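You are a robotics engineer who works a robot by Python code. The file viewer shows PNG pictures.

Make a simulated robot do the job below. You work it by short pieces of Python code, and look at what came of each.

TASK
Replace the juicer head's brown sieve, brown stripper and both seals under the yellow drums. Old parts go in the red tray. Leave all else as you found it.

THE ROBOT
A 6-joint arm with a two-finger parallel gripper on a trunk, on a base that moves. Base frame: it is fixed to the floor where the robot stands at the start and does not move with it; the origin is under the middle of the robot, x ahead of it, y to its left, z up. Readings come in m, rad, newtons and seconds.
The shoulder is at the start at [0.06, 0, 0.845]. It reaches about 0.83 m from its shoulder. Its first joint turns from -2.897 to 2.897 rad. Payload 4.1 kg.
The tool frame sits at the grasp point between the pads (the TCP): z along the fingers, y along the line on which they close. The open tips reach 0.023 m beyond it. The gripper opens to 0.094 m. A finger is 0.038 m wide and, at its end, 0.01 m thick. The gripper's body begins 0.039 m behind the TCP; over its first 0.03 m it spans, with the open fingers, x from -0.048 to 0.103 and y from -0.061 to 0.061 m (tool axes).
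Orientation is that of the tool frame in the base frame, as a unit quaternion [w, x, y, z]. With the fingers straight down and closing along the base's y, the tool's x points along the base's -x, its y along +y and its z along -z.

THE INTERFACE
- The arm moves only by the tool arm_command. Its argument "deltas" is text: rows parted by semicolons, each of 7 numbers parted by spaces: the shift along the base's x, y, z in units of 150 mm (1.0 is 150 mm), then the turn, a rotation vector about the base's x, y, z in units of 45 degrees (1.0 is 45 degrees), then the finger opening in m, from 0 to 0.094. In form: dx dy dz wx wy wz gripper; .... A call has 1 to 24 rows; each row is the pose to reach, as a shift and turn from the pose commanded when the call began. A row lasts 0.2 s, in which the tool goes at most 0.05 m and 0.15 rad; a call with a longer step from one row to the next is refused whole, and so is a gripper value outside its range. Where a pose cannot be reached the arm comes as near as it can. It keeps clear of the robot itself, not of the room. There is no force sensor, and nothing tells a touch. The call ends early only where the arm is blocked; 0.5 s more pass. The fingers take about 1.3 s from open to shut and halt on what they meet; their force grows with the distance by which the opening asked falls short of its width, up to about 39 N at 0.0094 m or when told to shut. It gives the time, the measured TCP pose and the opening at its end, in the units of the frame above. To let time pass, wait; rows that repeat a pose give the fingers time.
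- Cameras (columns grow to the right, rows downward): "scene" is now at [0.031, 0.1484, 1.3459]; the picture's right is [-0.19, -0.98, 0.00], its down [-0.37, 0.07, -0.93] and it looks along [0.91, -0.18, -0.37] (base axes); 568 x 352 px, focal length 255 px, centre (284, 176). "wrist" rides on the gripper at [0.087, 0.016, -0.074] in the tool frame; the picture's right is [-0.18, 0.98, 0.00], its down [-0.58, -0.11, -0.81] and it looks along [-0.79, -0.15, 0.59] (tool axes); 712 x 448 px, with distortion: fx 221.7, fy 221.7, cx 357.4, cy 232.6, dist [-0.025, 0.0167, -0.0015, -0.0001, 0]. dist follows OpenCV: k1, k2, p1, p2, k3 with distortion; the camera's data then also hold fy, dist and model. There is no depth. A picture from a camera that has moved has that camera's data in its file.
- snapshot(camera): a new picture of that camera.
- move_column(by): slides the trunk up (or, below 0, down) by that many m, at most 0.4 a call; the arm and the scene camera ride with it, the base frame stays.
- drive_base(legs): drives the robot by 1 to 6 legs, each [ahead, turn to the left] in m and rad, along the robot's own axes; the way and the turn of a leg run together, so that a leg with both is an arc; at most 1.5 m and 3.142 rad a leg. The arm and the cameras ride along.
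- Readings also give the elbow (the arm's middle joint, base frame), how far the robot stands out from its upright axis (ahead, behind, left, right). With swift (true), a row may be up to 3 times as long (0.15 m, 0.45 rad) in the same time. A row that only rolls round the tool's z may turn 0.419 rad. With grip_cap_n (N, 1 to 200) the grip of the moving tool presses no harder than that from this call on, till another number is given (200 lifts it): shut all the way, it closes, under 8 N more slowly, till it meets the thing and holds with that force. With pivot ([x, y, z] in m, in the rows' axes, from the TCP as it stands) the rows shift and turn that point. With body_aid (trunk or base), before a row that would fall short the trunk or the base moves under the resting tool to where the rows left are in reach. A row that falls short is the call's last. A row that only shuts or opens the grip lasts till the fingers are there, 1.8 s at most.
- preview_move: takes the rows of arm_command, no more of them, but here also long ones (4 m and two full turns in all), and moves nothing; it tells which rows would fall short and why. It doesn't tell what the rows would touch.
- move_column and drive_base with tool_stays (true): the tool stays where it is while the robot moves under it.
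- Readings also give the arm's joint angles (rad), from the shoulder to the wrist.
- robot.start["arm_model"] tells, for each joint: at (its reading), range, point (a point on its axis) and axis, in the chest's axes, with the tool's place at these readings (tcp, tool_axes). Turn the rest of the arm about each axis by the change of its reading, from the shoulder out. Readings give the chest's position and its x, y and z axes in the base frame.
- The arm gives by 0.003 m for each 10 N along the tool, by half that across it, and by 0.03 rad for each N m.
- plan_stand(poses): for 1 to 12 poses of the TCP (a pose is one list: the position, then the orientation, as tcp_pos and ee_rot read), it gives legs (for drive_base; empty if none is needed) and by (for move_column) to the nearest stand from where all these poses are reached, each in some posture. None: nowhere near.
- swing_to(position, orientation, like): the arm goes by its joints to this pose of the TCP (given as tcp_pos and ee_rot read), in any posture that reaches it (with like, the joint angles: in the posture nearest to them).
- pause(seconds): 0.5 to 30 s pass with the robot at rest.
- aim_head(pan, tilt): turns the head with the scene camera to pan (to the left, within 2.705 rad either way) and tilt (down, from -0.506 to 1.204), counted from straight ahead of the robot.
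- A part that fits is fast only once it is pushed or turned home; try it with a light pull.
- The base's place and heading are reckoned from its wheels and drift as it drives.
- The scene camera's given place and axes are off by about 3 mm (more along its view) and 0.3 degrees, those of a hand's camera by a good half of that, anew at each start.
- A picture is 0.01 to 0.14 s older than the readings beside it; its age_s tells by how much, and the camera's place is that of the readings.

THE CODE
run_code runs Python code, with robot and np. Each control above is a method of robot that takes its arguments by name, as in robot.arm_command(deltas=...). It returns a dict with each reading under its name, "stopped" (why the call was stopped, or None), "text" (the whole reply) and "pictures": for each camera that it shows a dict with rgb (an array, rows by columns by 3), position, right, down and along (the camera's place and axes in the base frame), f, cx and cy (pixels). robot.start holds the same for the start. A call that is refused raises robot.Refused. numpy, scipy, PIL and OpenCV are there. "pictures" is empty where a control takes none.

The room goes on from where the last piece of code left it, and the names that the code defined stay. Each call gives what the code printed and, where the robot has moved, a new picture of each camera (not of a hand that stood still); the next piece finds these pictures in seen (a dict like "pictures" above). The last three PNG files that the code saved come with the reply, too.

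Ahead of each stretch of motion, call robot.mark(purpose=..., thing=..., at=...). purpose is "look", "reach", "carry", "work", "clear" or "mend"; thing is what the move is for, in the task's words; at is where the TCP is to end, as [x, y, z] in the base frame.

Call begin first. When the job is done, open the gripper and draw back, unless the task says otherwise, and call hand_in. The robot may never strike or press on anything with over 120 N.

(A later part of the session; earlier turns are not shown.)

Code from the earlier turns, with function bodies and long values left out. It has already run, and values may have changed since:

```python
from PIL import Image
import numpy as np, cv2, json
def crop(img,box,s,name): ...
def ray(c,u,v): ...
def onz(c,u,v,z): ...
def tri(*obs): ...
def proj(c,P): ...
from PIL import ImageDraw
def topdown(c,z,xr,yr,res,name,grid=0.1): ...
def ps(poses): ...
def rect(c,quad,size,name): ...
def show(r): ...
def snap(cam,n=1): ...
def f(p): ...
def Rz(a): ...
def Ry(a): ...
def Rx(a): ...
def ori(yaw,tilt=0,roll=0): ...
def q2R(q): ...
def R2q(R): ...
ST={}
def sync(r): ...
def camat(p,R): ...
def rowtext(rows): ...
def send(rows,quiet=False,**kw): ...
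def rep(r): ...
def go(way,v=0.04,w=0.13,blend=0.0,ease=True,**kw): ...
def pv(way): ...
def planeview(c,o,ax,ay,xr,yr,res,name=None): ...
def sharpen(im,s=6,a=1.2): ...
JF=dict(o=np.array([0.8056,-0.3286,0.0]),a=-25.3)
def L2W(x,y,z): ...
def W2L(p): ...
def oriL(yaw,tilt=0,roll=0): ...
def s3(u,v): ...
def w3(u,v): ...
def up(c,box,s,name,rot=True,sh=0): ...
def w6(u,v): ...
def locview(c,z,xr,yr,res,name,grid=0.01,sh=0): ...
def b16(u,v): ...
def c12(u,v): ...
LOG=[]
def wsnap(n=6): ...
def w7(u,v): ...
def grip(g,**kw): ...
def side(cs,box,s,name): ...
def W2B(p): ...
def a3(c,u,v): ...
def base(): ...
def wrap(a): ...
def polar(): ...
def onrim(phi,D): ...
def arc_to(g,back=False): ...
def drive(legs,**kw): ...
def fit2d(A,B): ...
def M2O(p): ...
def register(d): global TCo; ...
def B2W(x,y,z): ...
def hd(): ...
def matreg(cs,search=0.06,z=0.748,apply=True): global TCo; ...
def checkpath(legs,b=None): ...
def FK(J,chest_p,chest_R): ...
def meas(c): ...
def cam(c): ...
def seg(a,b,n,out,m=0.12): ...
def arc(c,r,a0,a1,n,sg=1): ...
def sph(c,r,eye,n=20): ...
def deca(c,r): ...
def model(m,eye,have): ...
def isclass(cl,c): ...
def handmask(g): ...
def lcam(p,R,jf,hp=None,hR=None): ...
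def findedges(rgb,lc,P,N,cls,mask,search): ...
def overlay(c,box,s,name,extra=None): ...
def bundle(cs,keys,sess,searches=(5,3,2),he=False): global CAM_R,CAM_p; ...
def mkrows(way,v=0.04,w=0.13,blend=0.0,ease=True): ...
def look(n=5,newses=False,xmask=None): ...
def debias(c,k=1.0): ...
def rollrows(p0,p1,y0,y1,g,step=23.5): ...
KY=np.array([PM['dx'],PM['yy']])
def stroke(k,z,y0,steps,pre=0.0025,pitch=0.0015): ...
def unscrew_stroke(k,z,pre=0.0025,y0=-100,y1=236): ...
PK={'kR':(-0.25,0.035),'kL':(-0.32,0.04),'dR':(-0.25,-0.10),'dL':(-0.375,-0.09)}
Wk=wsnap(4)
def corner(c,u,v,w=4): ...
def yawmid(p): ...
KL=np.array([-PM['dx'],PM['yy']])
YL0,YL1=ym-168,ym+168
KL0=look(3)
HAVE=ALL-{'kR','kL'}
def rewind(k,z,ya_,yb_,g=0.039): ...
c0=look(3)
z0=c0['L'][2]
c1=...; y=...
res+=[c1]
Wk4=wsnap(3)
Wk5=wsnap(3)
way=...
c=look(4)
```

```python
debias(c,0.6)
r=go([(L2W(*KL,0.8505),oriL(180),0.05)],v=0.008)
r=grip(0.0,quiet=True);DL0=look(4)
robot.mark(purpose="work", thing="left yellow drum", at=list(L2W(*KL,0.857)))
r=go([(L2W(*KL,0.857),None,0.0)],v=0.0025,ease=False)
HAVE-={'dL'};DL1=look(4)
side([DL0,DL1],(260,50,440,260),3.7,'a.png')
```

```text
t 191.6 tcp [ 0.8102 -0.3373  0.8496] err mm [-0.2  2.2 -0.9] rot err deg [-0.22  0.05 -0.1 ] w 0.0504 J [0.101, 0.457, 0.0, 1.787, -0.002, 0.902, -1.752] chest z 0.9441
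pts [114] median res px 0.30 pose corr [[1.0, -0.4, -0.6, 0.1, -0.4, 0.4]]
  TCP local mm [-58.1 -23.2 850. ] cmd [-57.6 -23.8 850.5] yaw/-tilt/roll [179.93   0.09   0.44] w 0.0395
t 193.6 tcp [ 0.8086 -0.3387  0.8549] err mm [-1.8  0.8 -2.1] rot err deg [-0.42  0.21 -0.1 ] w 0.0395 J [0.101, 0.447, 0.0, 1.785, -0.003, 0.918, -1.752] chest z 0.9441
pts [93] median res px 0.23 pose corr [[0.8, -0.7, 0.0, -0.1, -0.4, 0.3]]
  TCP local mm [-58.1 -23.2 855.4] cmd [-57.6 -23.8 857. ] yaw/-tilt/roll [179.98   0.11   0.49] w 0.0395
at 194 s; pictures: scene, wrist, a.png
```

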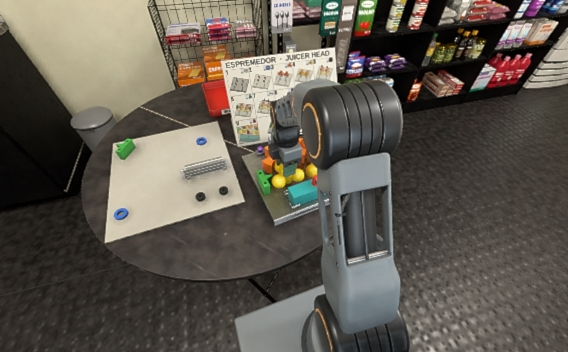

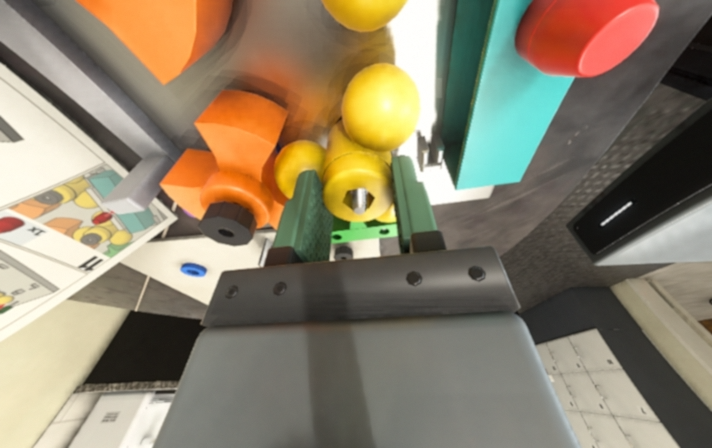

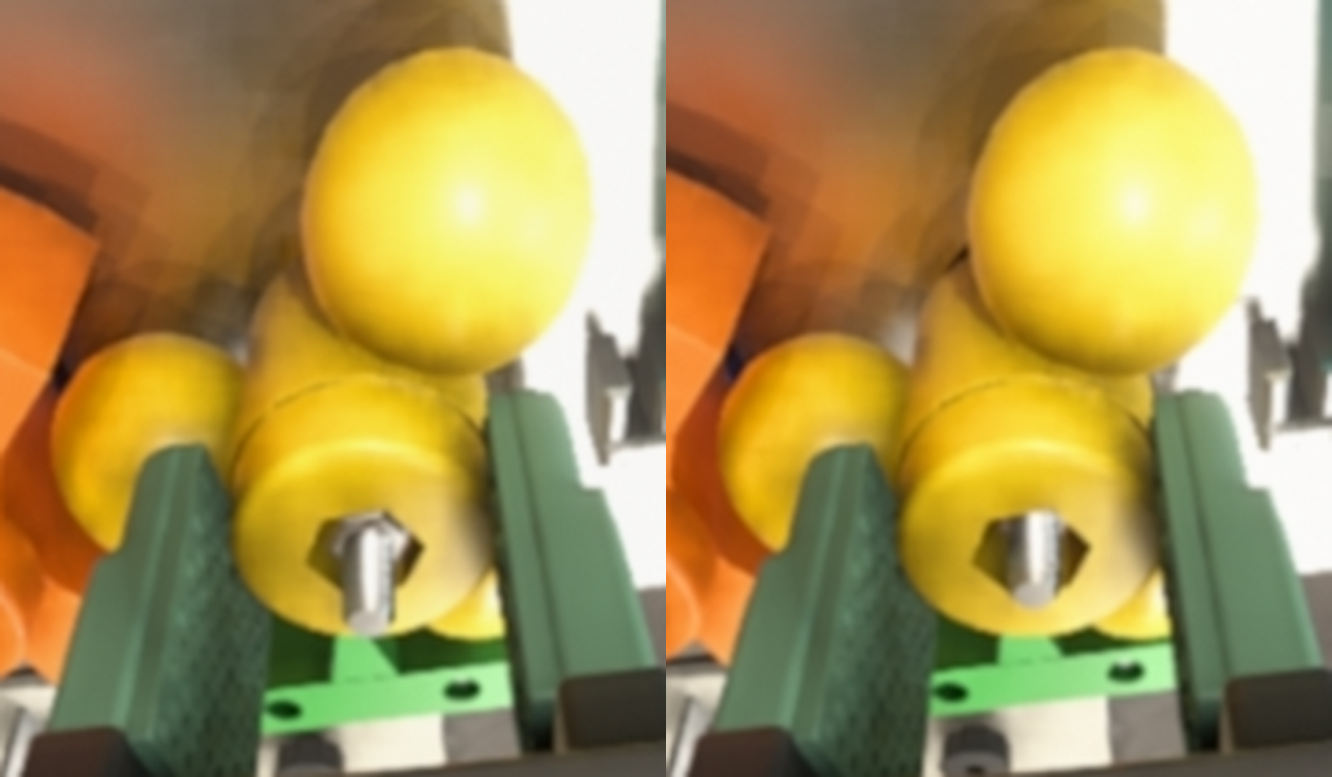

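```python
robot.mark(purpose="carry", thing="left yellow drum", at=list(L2W(*PK['dL'],0.82)))
r=go([(L2W(*KL,0.932),None,0.0)],v=0.012)
DL2=look(4)
way=[(L2W(-0.065,-0.025,0.955),None,0.0),(L2W(-0.33,-0.08,0.945),None,0.0),(L2W(*PK['dL'],0.89),None,0.0),(L2W(*PK['dL'],0.832),None,0.0)]
r=go(way,v=0.035,blend=0.03)
r=go([(L2W(*PK['dL'],0.818),None,0.0)],v=0.004)
DL3=wsnap(4);DL3['JF']=dict(JF)
side([DL2,DL3],(260,30,440,260),3.7,'a.png');print(W2L(meas(DL3)[0]))
```

```text
t 195.6 tcp [ 0.8114 -0.3393  0.9317] err mm [ 1.   0.2 -0.3] rot err deg [-0.25 -0.06 -0.1 ] w 0.0395 J [0.103, 0.335, 0.0, 1.7, -0.003, 1.108, -1.754] chest z 0.9441
pts [59] median res px 0.20 pose corr [[-0.0, -0.3, -0.9, -0.2, 0.0, 0.1]]
  TCP local mm [-56.7 -23.3 931.7] cmd [-57.6 -23.8 932. ] yaw/-tilt/roll [179.89   0.16   0.25] w 0.0395
t 199.1 tcp [ 0.4964 -0.2607  0.832 ] err mm [0.6 0.5 0. ] rot err deg [-0.25 -0.06 -0.1 ] w 0.0395 J [-0.63, 0.466, 0.0, 1.84, -0.002, 0.841, -1.021] chest z 0.9441
t 200.3 tcp [ 0.4956 -0.2594  0.8167] err mm [-0.2  1.8 -1.3] rot err deg [-0.25 -0.06 -0.1 ] w 0.0395 J [-0.635, 0.494, 0.0, 1.845, -0.002, 0.808, -1.018] chest z 0.9441
[-0.3766 -0.0887  0.8176]
at 200 s; pictures: scene, wrist, a.png
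```

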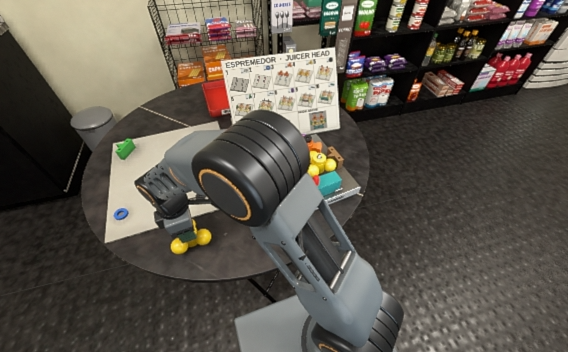

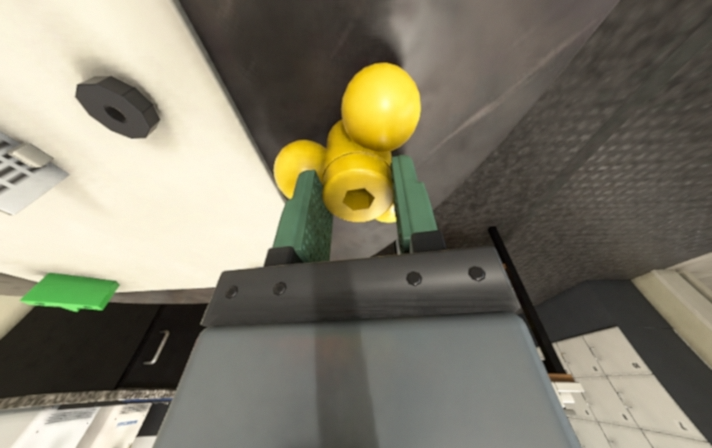

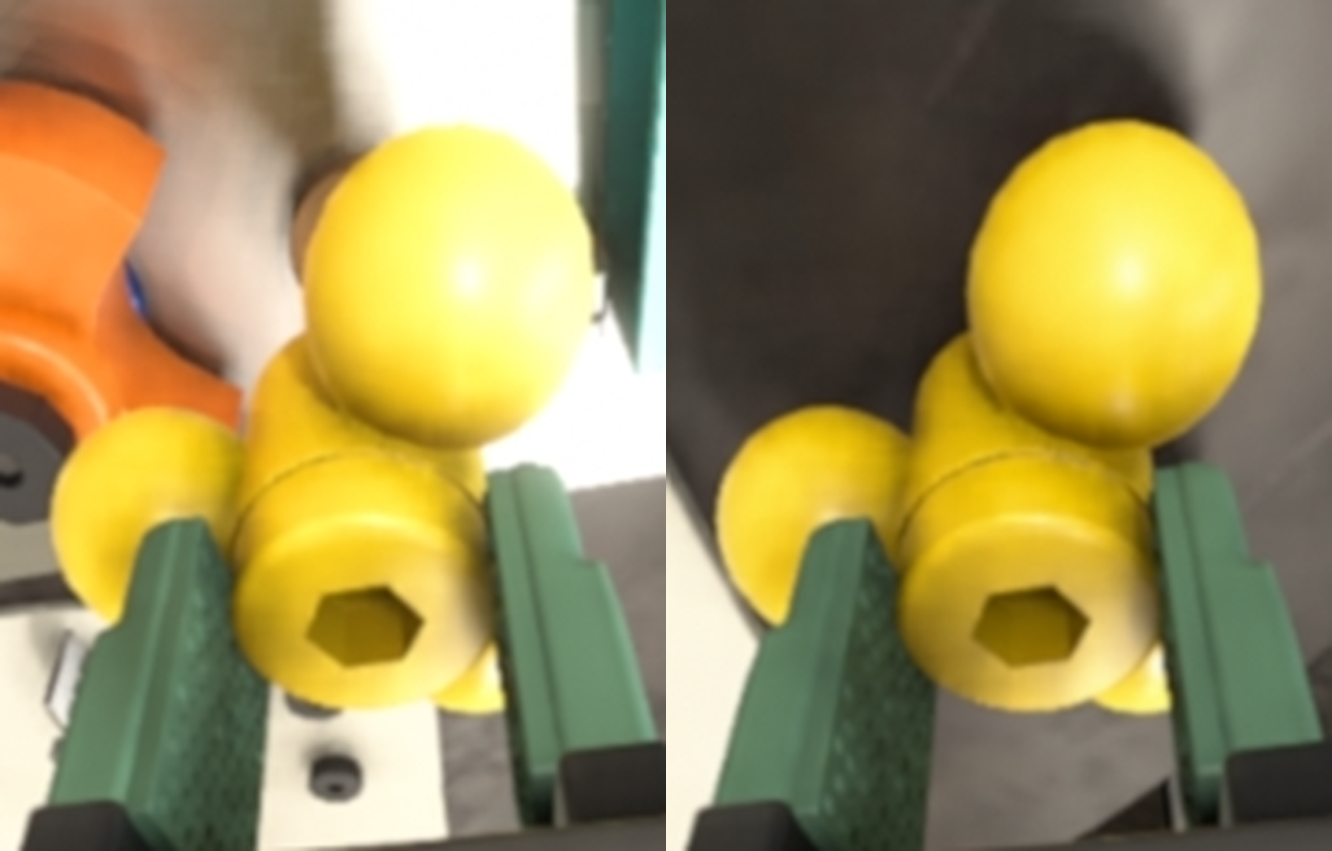

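```python
r=go([(L2W(*PK['dL'],0.8145),None,0.0)],v=0.002,ease=False)
DL4=wsnap(4);print(W2L(meas(DL4)[0]))
side([DL3,DL4],(60,30,240,200),3.7,'a.png')
```

```text
t 201.1 tcp [ 0.4965 -0.2601  0.8141] err mm [ 0.7  1.1 -0.4] rot err deg [-0.25 -0.06 -0.1 ] w 0.0395 J [-0.634, 0.496, 0.0, 1.854, -0.002, 0.798, -1.019] chest z 0.9441
[-0.3748 -0.0893  0.8138]
at 201 s; pictures: scene, wrist, a.png
```

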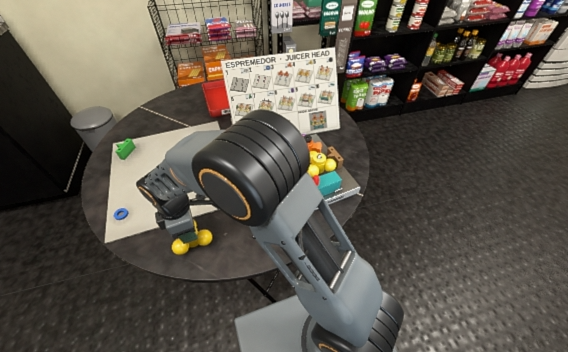

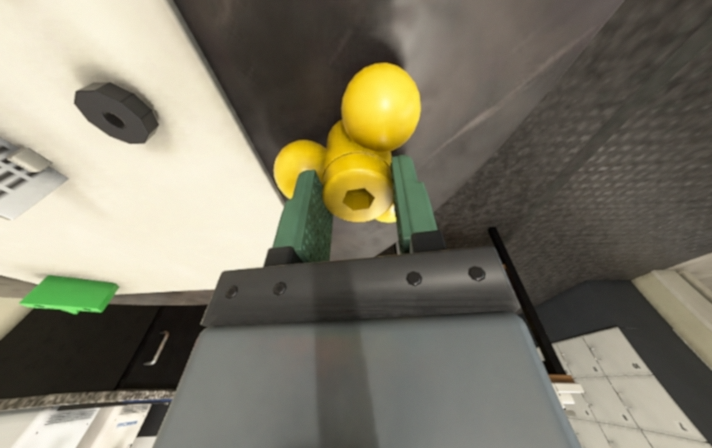

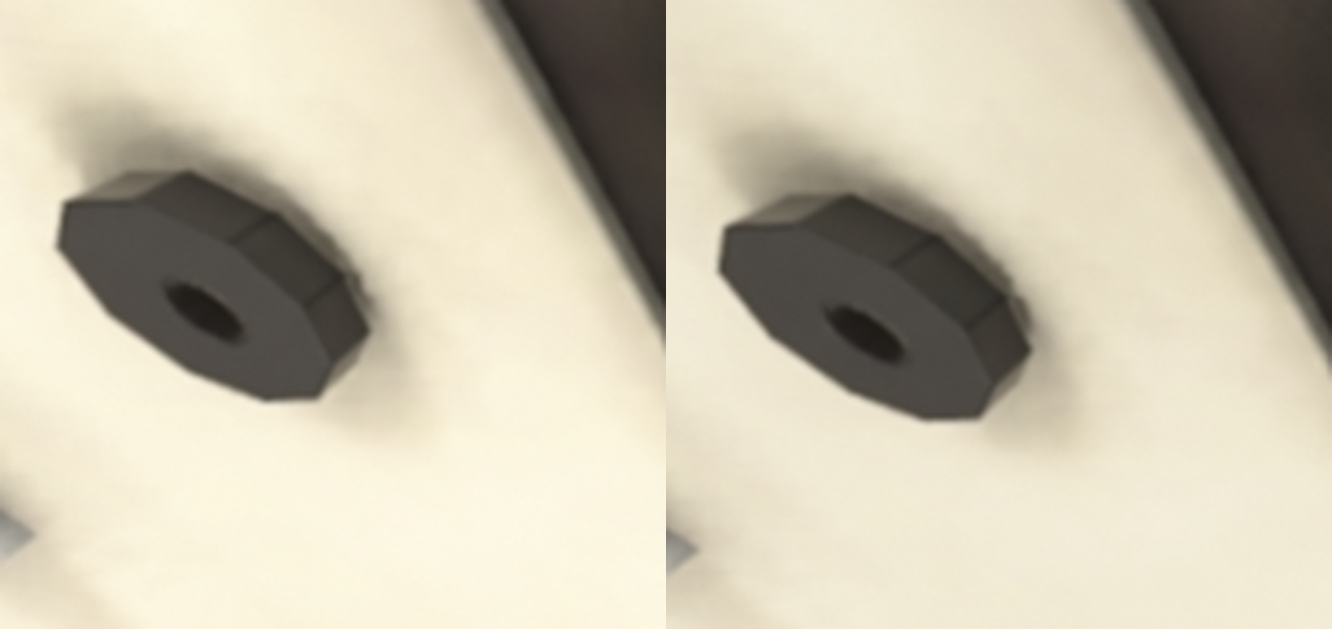

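```python
p,e=tri((cam(DL4),60+(866-666)/3.7-0.36,30+334/3.7-0.36),(cam(Wk5),290+(838-560)/4-0.375,130+315/4-0.375),(cam(DL3),60+204/3.7-0.36,30+311/3.7-0.36),(cam(DL2),260+336/3.7-0.36,30+788/3.7-0.36));print('knob L top',W2L(p),e)
T0=camat(np.zeros(3),np.eye(3))
box=(300,90,420,230);s=9
im=Image.fromarray(sharpen(np.array(Image.fromarray(DL2['rgb']).crop(box).resize((1080,1260),Image.LANCZOS)),12,1.0));d=ImageDraw.Draw(im)
for z,col in ((0.010,'red'),(0.060,'blue'),(0.065,'magenta'),(0.070,'cyan')):
    for u,v in proj(T0,arc((-0.0005,0,z),0.020,0,360,73)[0]):
        x,y_=(u-box[0]+0.5)*s,(v-box[1]+0.5)*s;d.ellipse([x-1.5,y_-1.5,x+1.5,y_+1.5],fill=col)
im.save('a.png')
```

```text
knob L top [-0.3218  0.0409  0.7641] [0.00021729603276462805, 0.0003104171392790615, 0.00047254907976294533, 0.00030905302064821035]
at 201 s; pictures: a.png
```

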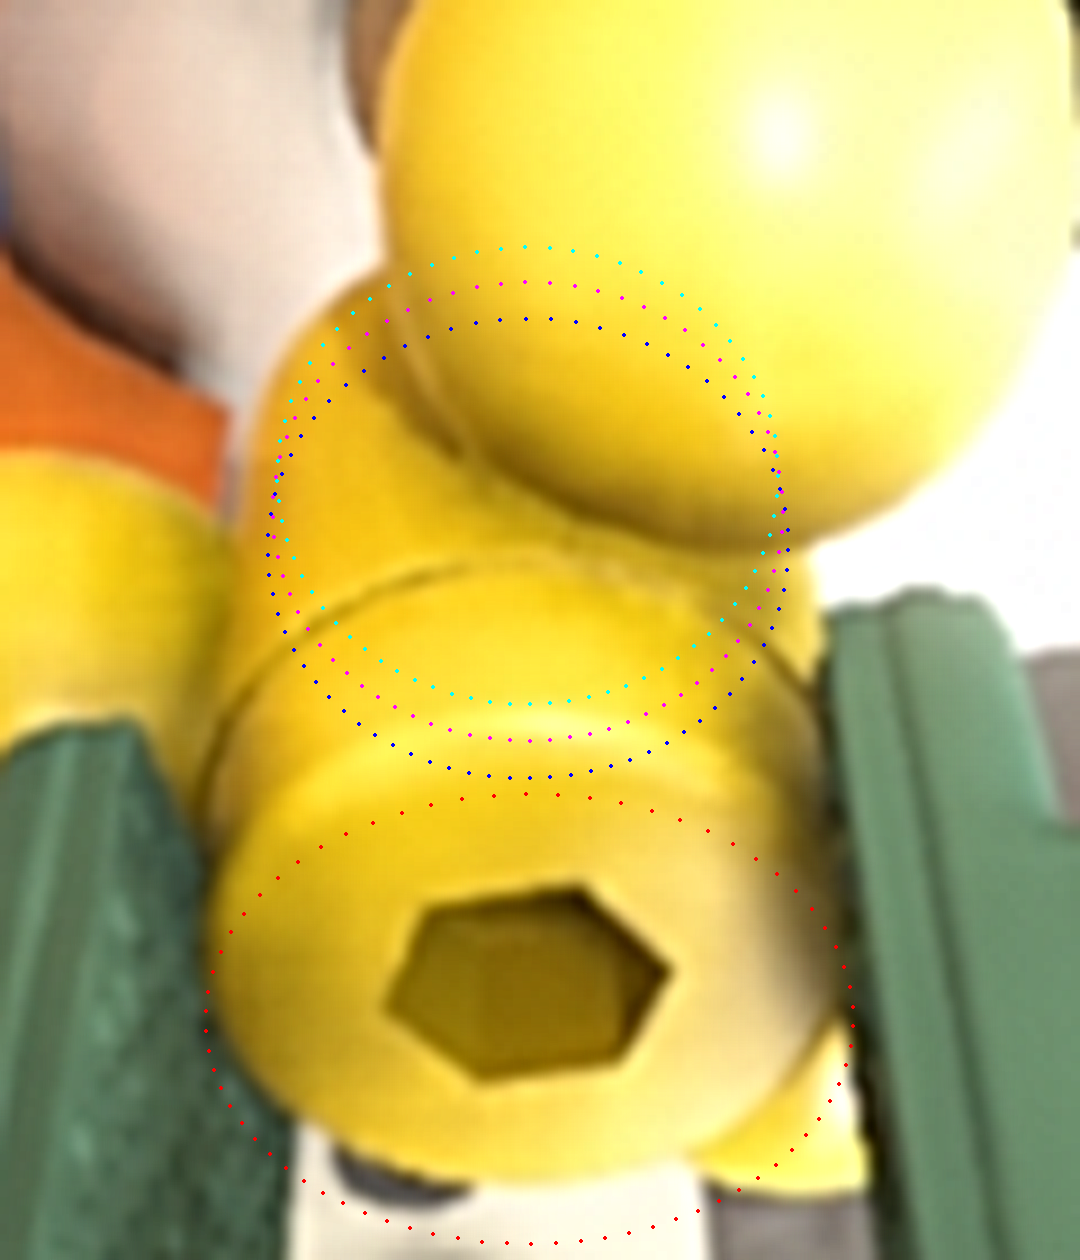

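```python
r=go([(L2W(*PK['dL'],0.8105),None,0.0)],v=0.002,ease=False)
DL5=wsnap(4);DL5['JF']=dict(JF);print(W2L(meas(DL5)[0]))
side([DL4,DL5],(60,30,440,230),1.8,'a.png')
```

```text
t 202.1 tcp [ 0.4964 -0.2596  0.8101] err mm [ 0.6  1.6 -0.4] rot err deg [-0.25 -0.06 -0.1 ] w 0.0395 J [-0.632, 0.508, 0.0, 1.85, -0.002, 0.787, -1.019] chest z 0.9441
[-0.3751 -0.0883  0.8099]
at 202 s; pictures: scene, wrist, a.png
```

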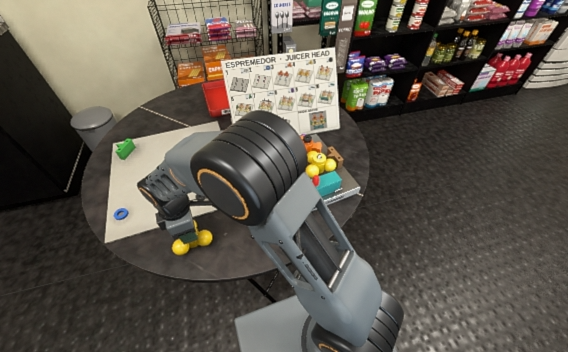

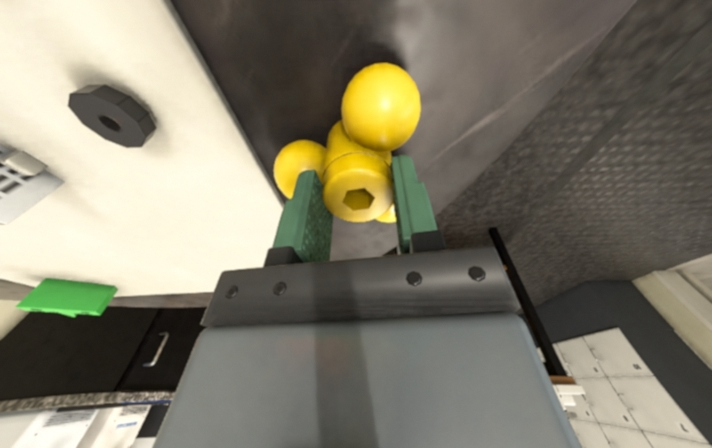

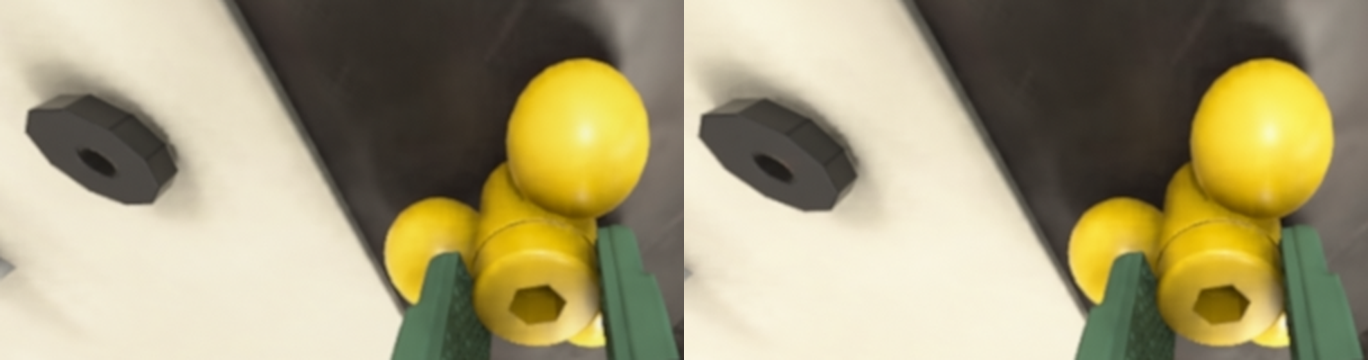

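```python
up(KL0,(180,110,240,170),10,'a.png');up(Wk,(215,50,275,110),10,'b.png')
a=np.array(Image.open('a.png'));b=np.array(Image.open('b.png'));Image.fromarray(np.hstack([a,b])).save('a.png')
import os;os.remove('b.png')
locview(cam(DL5),0.746,(-0.40,-0.27),(-0.04,0.08),0.00012,'c.png',sh=(8,0.8))
```

```text
at 202 s; pictures: a.png, c.png
```

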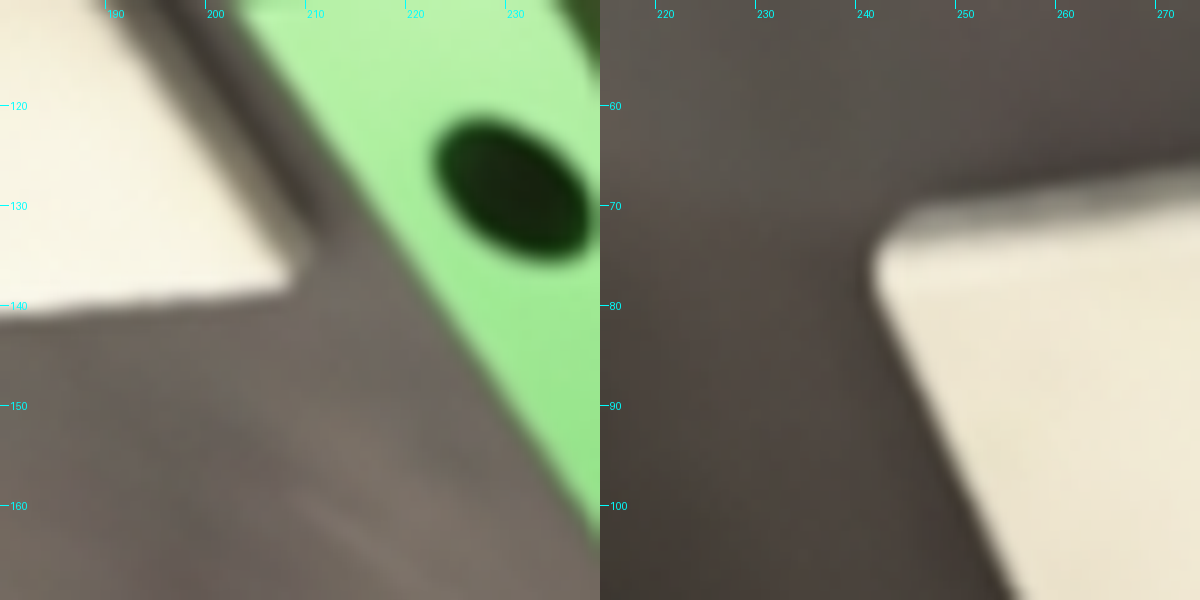

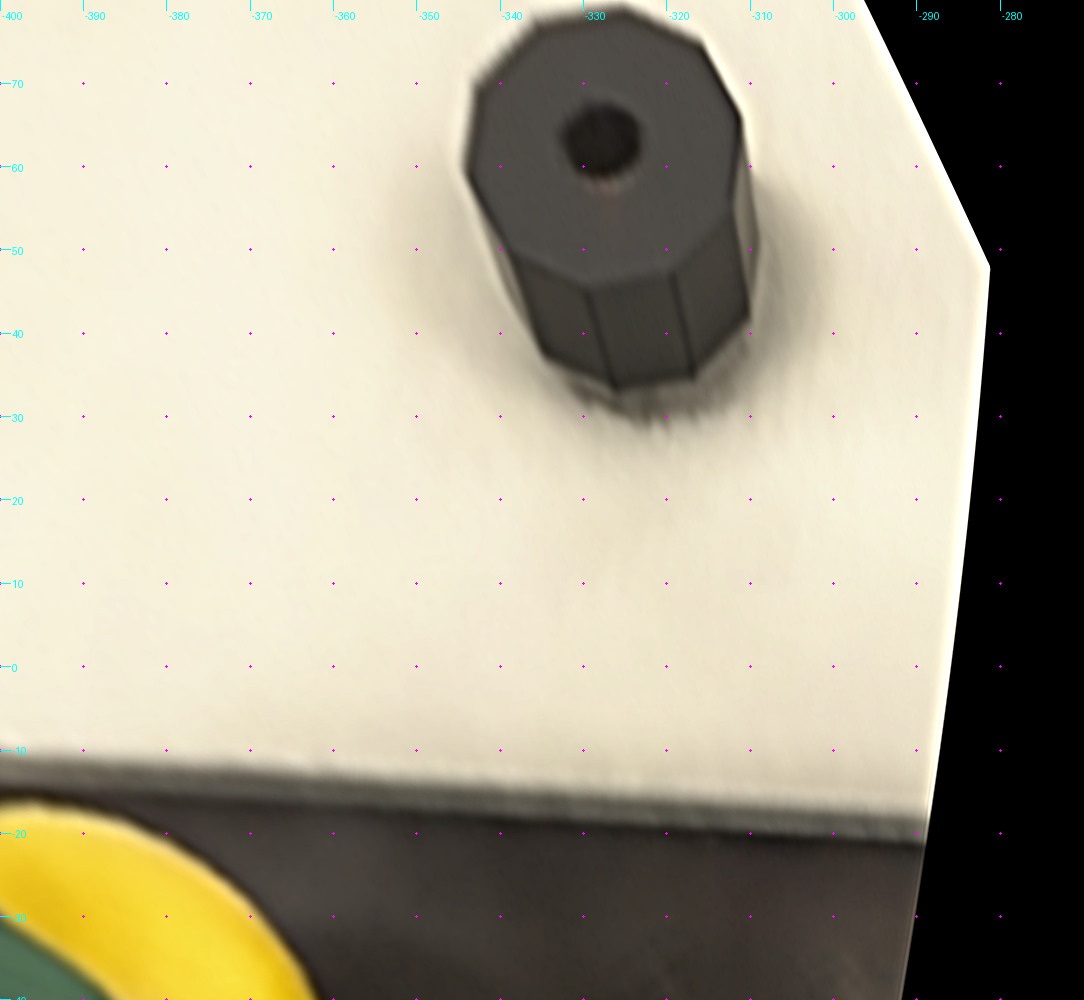

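```python
for nm,a,b in (('top',(209.3,138.2),(240.5,74.6)),('bottom',(212,134.3),(245.5,70.3))):
    p,e=tri((cam(KL0),*a),(cam(Wk),*b));print(nm,W2L(p),e)
print([W2L(onz(cam(DL5),*proj(cam(DL5),L2W(-0.34,y_,0.746))[0],z)) for y_,z in ((-0.0145,0.7465),(-0.018,0.7415))])
```

```text
top [-0.1999 -0.0239  0.7458] [0.0010079323873571882, 0.0010079323873571236]
bottom [-0.2001 -0.0237  0.739 ] [0.001219362916723715, 0.0012193629167236537]
[array([-0.3398, -0.0148,  0.7465]), array([-0.3417, -0.0152,  0.7415])]
at 202 s; pictures: none, as the robot has not moved
```

```python
r=send([(L2W(*PK['dL'],0.8085),ST['R'],0.0)])
DL6=wsnap(3);print(W2L(meas(DL6)[0]))
robot.mark(purpose="clear", thing="left yellow drum", at=list(L2W(*PK['dL'],0.87)))
r=grip(0.056,quiet=True)
DL7=wsnap(3);DL7['JF']=dict(JF);print(W2L(meas(DL7)[0]))
robot.mark(purpose="reach", thing="right yellow drum", at=list(L2W(*KY,0.85)))
way=[(L2W(*PK['dL'],0.86),None,0.056),(L2W(-0.30,-0.08,0.925),None,0.056),(L2W(0.03,-0.025,0.93),None,0.056),(L2W(*KY,0.885),None,0.056)]
r=go(way,blend=0.03)
c=look(4);side([DL6,DL7],(260,30,440,260),3.7,'a.png');up(c,(150,0,560,270),3,'b.png')
```

```text
t 202.7 tcp [ 0.4977 -0.2598  0.8076] err mm [ 1.9  1.4 -0.9] rot err deg [-0.25 -0.06 -0.1 ] w 0.0395 J [-0.632, 0.51, 0.0, 1.854, -0.002, 0.784, -1.021] chest z 0.9441
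[-0.3745 -0.0887  0.8076]
[-0.3745 -0.0886  0.8076]
t 207.1 tcp [ 0.9131 -0.388   0.8858] err mm [-1.1  1.6  0.8] rot err deg [-0.25 -0.06 -0.1 ] w 0.0556 J [0.333, 0.496, 0.0, 1.607, -0.005, 1.04, -1.984] chest z 0.9441
pts [112] median res px 0.22 pose corr [[-0.2, -0.2, -0.3, 0.1, -0.1, 0.4]]
  TCP local mm [ 56.  -23.2 885.6] cmd [ 57.6 -23.8 885. ] yaw/-tilt/roll [179.94   0.16   0.23] w 0.0556
at 207 s; pictures: scene, wrist, a.png, b.png
```

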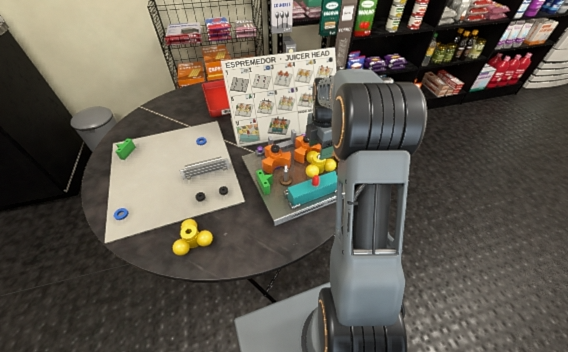

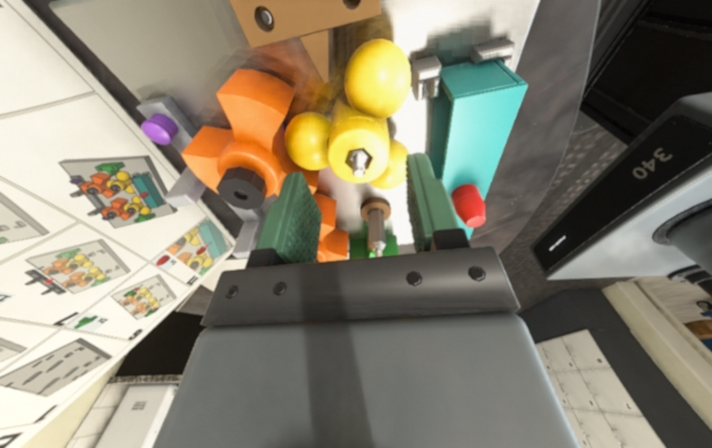

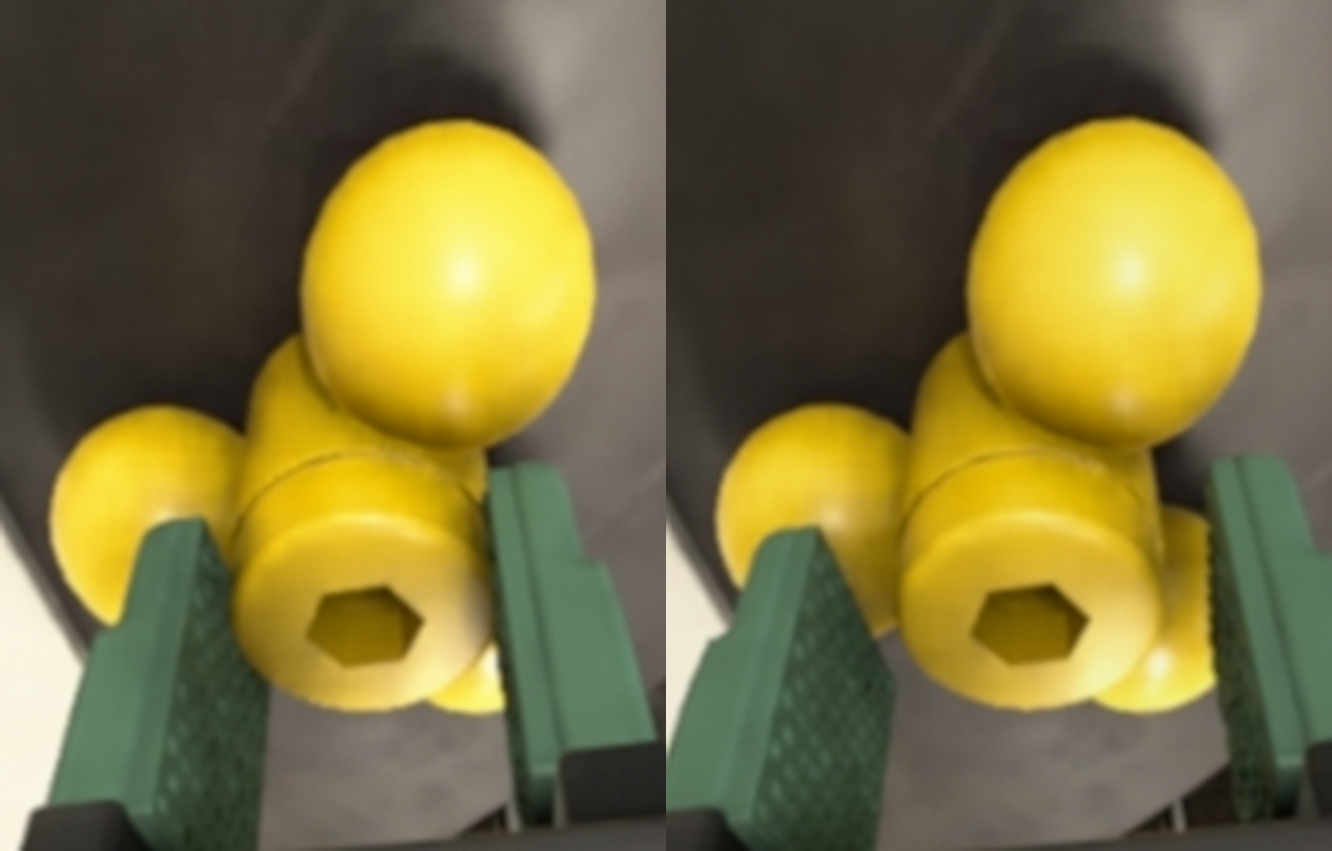

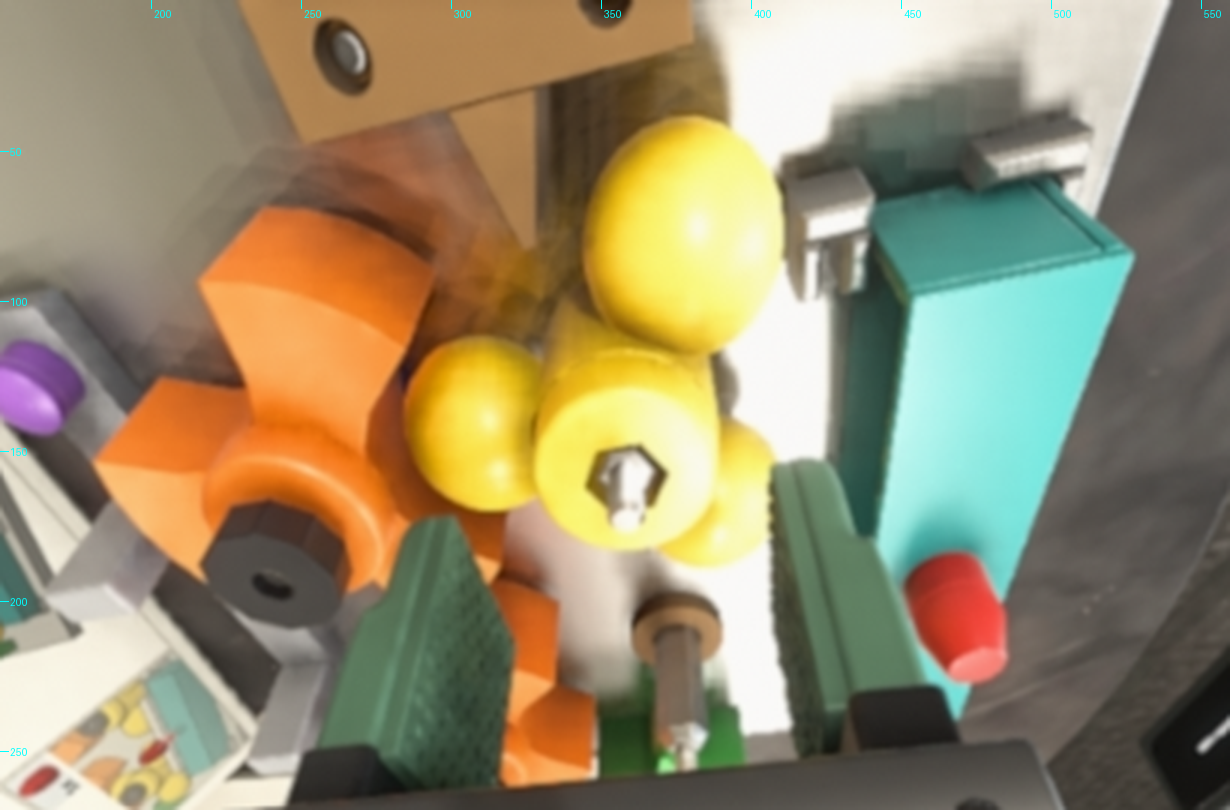

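```python
debias(c,0.6)
r=go([(L2W(*KY,0.8505),oriL(180),0.05)],v=0.008)
r=grip(0.0,quiet=True);DR0=look(4)
robot.mark(purpose="work", thing="right yellow drum", at=list(L2W(*KY,0.93)))
r=go([(L2W(*KY,0.857),None,0.0)],v=0.0025,ease=False)
HAVE-={'dR'};DR1=look(3)
assert DR1['L'][2]>0.854
robot.mark(purpose="carry", thing="right yellow drum", at=list(L2W(*PK['dR'],0.808)))
r=go([(L2W(*KY,0.932),None,0.0)],v=0.012)
DR2=look(4)
way=[(L2W(0.05,-0.025,0.955),None,0.0),(L2W(-0.22,-0.09,0.95),None,0.0),(L2W(*PK['dR'],0.89),None,0.0),(L2W(*PK['dR'],0.822),None,0.0)]
r=go(way,v=0.035,blend=0.025)
r=go([(L2W(*PK['dR'],0.8080+DR0['L'][2]-0.850),None,0.0)],v=0.004)
DR6=wsnap(4);DR6['JF']=dict(JF);print(W2L(meas(DR6)[0]))
robot.mark(purpose="clear", thing="right yellow drum", at=list(L2W(*PK['dR'],0.87)))
r=grip(0.056,quiet=True)
DR7=wsnap(3);DR7['JF']=dict(JF);print(W2L(meas(DR7)[0]))
side([DR0,DR6,DR7],(260,30,440,260),2.5,'a.png')
```

```text
t 208.6 tcp [ 0.9143 -0.3888  0.8488] err mm [ 0.1  0.8 -1.7] rot err deg [-0.36 -0.04 -0.1 ] w 0.0506 J [0.333, 0.55, 0.0, 1.641, -0.005, 0.955, -1.983] chest z 0.9441
pts [111] median res px 0.29 pose corr [[-0.2, 0.3, 0.0, -0.0, -0.2, 0.1]]
  TCP local mm [ 56.2 -23.6 849.5] cmd [ 57.6 -23.8 850.5] yaw/-tilt/roll [179.95   0.03  -0.09] w 0.0397
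t 210.8 tcp [ 0.9129 -0.3896  0.8542] err mm [-1.3  0.  -2.8] rot err deg [ 0.08  0.34 -0.13] w 0.0397 J [0.34, 0.541, 0.0, 1.639, 0.007, 0.965, -1.997] chest z 0.9441
pts [87] median res px 0.20 pose corr [[0.4, 0.3, 0.1, 0.1, -0.2, 0.5]]
  TCP local mm [ 56.6 -23.5 854.4] cmd [ 57.6 -23.8 857. ] yaw/-tilt/roll [179.95  -0.35   0.01] w 0.0397
t 213.0 tcp [ 0.9157 -0.3895  0.9316] err mm [ 1.5  0.1 -0.4] rot err deg [ 0.16  0.2  -0.13] w 0.0397 J [0.342, 0.443, 0.0, 1.543, 0.003, 1.154, -1.997] chest z 0.9441
pts [112] median res px 0.23 pose corr [[0.0, -0.6, -1.0, -0.1, -0.3, 0.5]]
  TCP local mm [ 58.9 -22.9 930.8] cmd [ 57.6 -23.8 932. ] yaw/-tilt/roll [179.96  -0.19  -0.11] w 0.0397
t 216.3 tcp [ 0.602  -0.3235  0.8234] err mm [-2.   1.   1.4] rot err deg [ 0.11 -0.03 -0.1 ] w 0.0397 J [-0.37, 0.326, 0.0, 2.096, 0.0, 0.717, -1.283] chest z 0.9441
t 217.6 tcp [ 0.6031 -0.3241  0.8067] err mm [-0.9  0.4 -0.8] rot err deg [ 0.11 -0.03 -0.1 ] w 0.0397 J [-0.367, 0.363, 0.0, 2.1, 0.0, 0.677, -1.286] chest z 0.9441
[-0.2499 -0.1     0.8071]
[-0.25  -0.1    0.807]
at 218 s; pictures: scene, wrist, a.png
```

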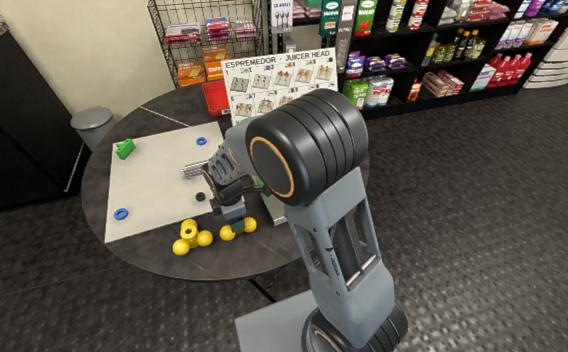

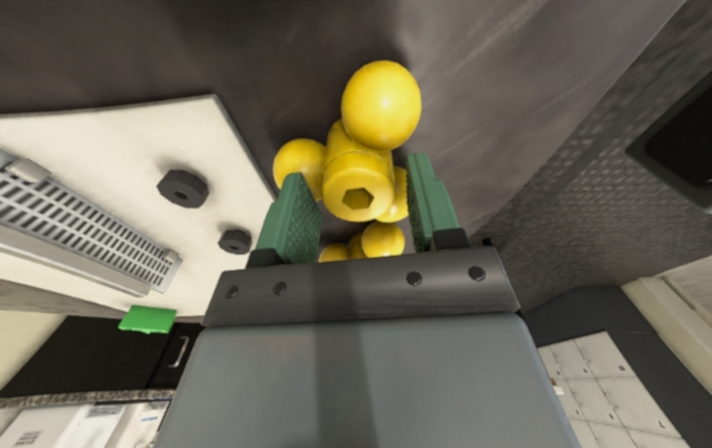

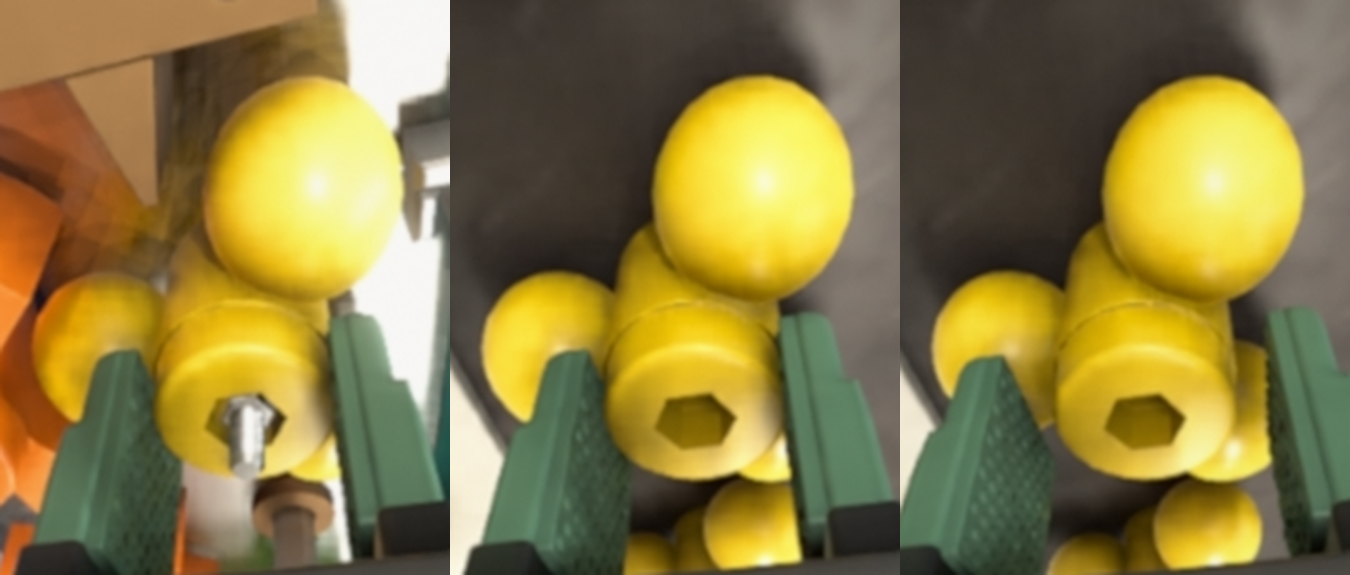

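```python
cR=LOG[[id(x) for x in LOG].index(id(DR0))-1]
up(cR,(350,185,410,265),12,'a.png',sh=0.6)
# gripper body from its own camera: lines along y, symmetric about y=0
def symline(a,b):
    (o,d1),(_,d2)=ray(T0,*a),ray(T0,*b)
    n1,n2=np.hypot(d1[0],d1[2]),np.hypot(d2[0],d2[2]);t=-2*o[1]/(d1[1]/n1+d2[1]/n2)
    return np.round((o+d1/n1*t)*1000,1),np.round((o+d2/n2*t)*1000,1)
print('rail lower edge',symline((221,272),(495,247)));print('rail upper end',symline((202,325),(520,307)));print('housing',symline((207,328),(517,313)))
print([np.round(onz(T0,*p,-0.039)*1000,1) for p in ((221,272),(495,247))])
S20=snap('scene',5);up(S20,(185,150,285,250),11,'b.png',sh=0.3)
```

```text
rail lower edge (array([ 25. , -47.6, -38.8]), array([ 25. ,  47.6, -38.9]))
rail upper end (array([ 24. , -47.8, -57.4]), array([ 24.1,  47.8, -57.1]))
housing (array([ 21.7, -47.6, -57.9]), array([ 21.7,  47.6, -58. ]))
[array([ 25.3, -47.3, -39. ]), array([ 25.2,  47.5, -39. ])]
at 218 s; pictures: a.png, b.png
```

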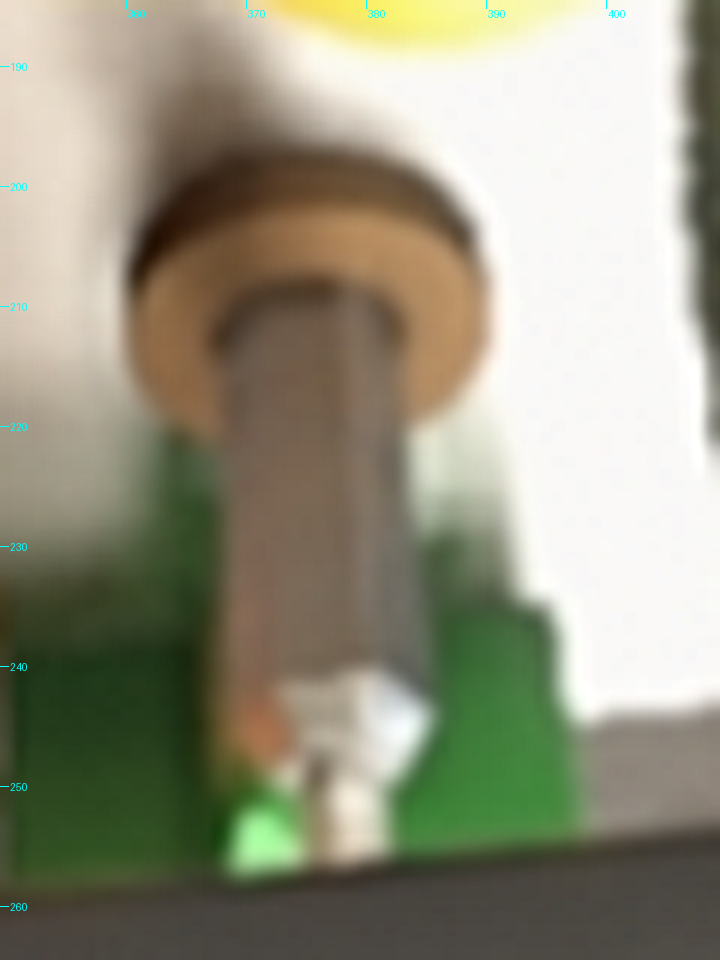

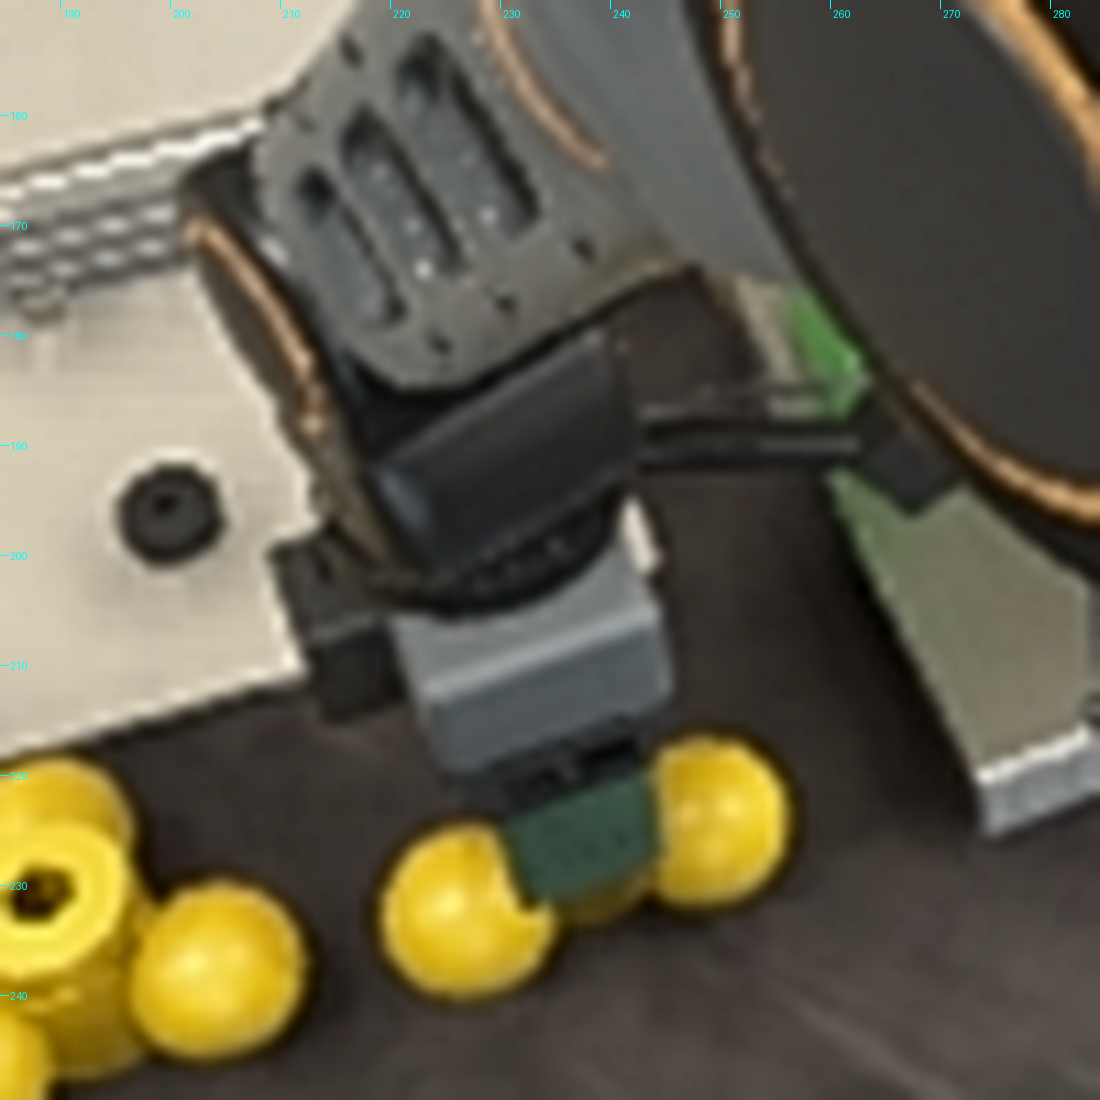

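```python
def axis_z(c,u,v,k):
    lc=lcam(*c['fit'],c['JF']);o,d=ray(lc,u,v);t=((np.array(k)-o[:2])@d[:2])/(d[:2]@d[:2]);p=o+d*t;return np.round(p*1000,1)
print('seal top centre',axis_z(cR,375.2,212.0,KL))
lc=lcam(*cR['fit'],cR['JF'])
def dots(c,box,s,name,curves,sh=0):
    lc=lcam(*c['fit'],c['JF']) if 'JF' in c and 'fit' in c else c
    im=Image.fromarray(c['rgb']).crop(box);im=im.resize((int(im.width*s),int(im.height*s)),Image.LANCZOS)
    if sh: im=Image.fromarray(sharpen(np.array(im),s,sh))
    d=ImageDraw.Draw(im)
    for P,col in curves:
        for u,v in proj(lc,P):
            x,y_=(u-box[0]+0.5)*s,(v-box[1]+0.5)*s;d.ellipse([x-1.5,y_-1.5,x+1.5,y_+1.5],fill=col)
    if name: im.save(name)
    return np.array(im)
def circ(k,z,r,n=49): return arc((k[0],k[1],z),r,0,360,n)[0]
a=dots(cR,(350,185,410,265),9,None,[(circ(KL,0.781,0.0185),'magenta'),(circ(KL,0.772,0.0185),'cyan'),(circ(KL,0.781,0.009),'magenta'),(circ(KL,0.834,0.0075),'red')],0.6)
b=dots(DR0,(330,170,390,250),9,None,[(circ(KY,0.850,0.003,25),'red'),(circ(KY,0.836,0.0035,25),'cyan')],0.6)
Image.fromarray(np.hstack([a,b])).save('a.png')
def boxpts(x0,x1,y0,y1,z0,z1,n=8):
    L=[]
    for a in (x0,x1):
        for b in (y0,y1): L.append(np.linspace((a,b,z0),(a,b,z1),n))
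        for c_ in (z0,z1): L.append(np.linspace((a,y0,c_),(a,y1,c_),n))
    for b in (y0,y1):
        for c_ in (z0,z1): L.append(np.linspace((x0,b,c_),(x1,b,c_),n))
    return np.vstack(L)
p,R=meas(DR7)
dots(S20,(195,170,275,245),13,'b.png',[(boxpts(-0.028,0.028,-0.048,0.048,-0.058,-0.088)@R.T+p,'cyan'),(boxpts(-0.048,-0.028,-0.02,0.02,-0.058,-0.088)@R.T+p,'red'),(boxpts(-0.019,0.019,0.028,0.038,0.023,-0.025)@R.T+p,'magenta')],0.3);
```

```text
seal top centre [-57.6 -23.7 780.9]
at 218 s; pictures: a.png, b.png
```

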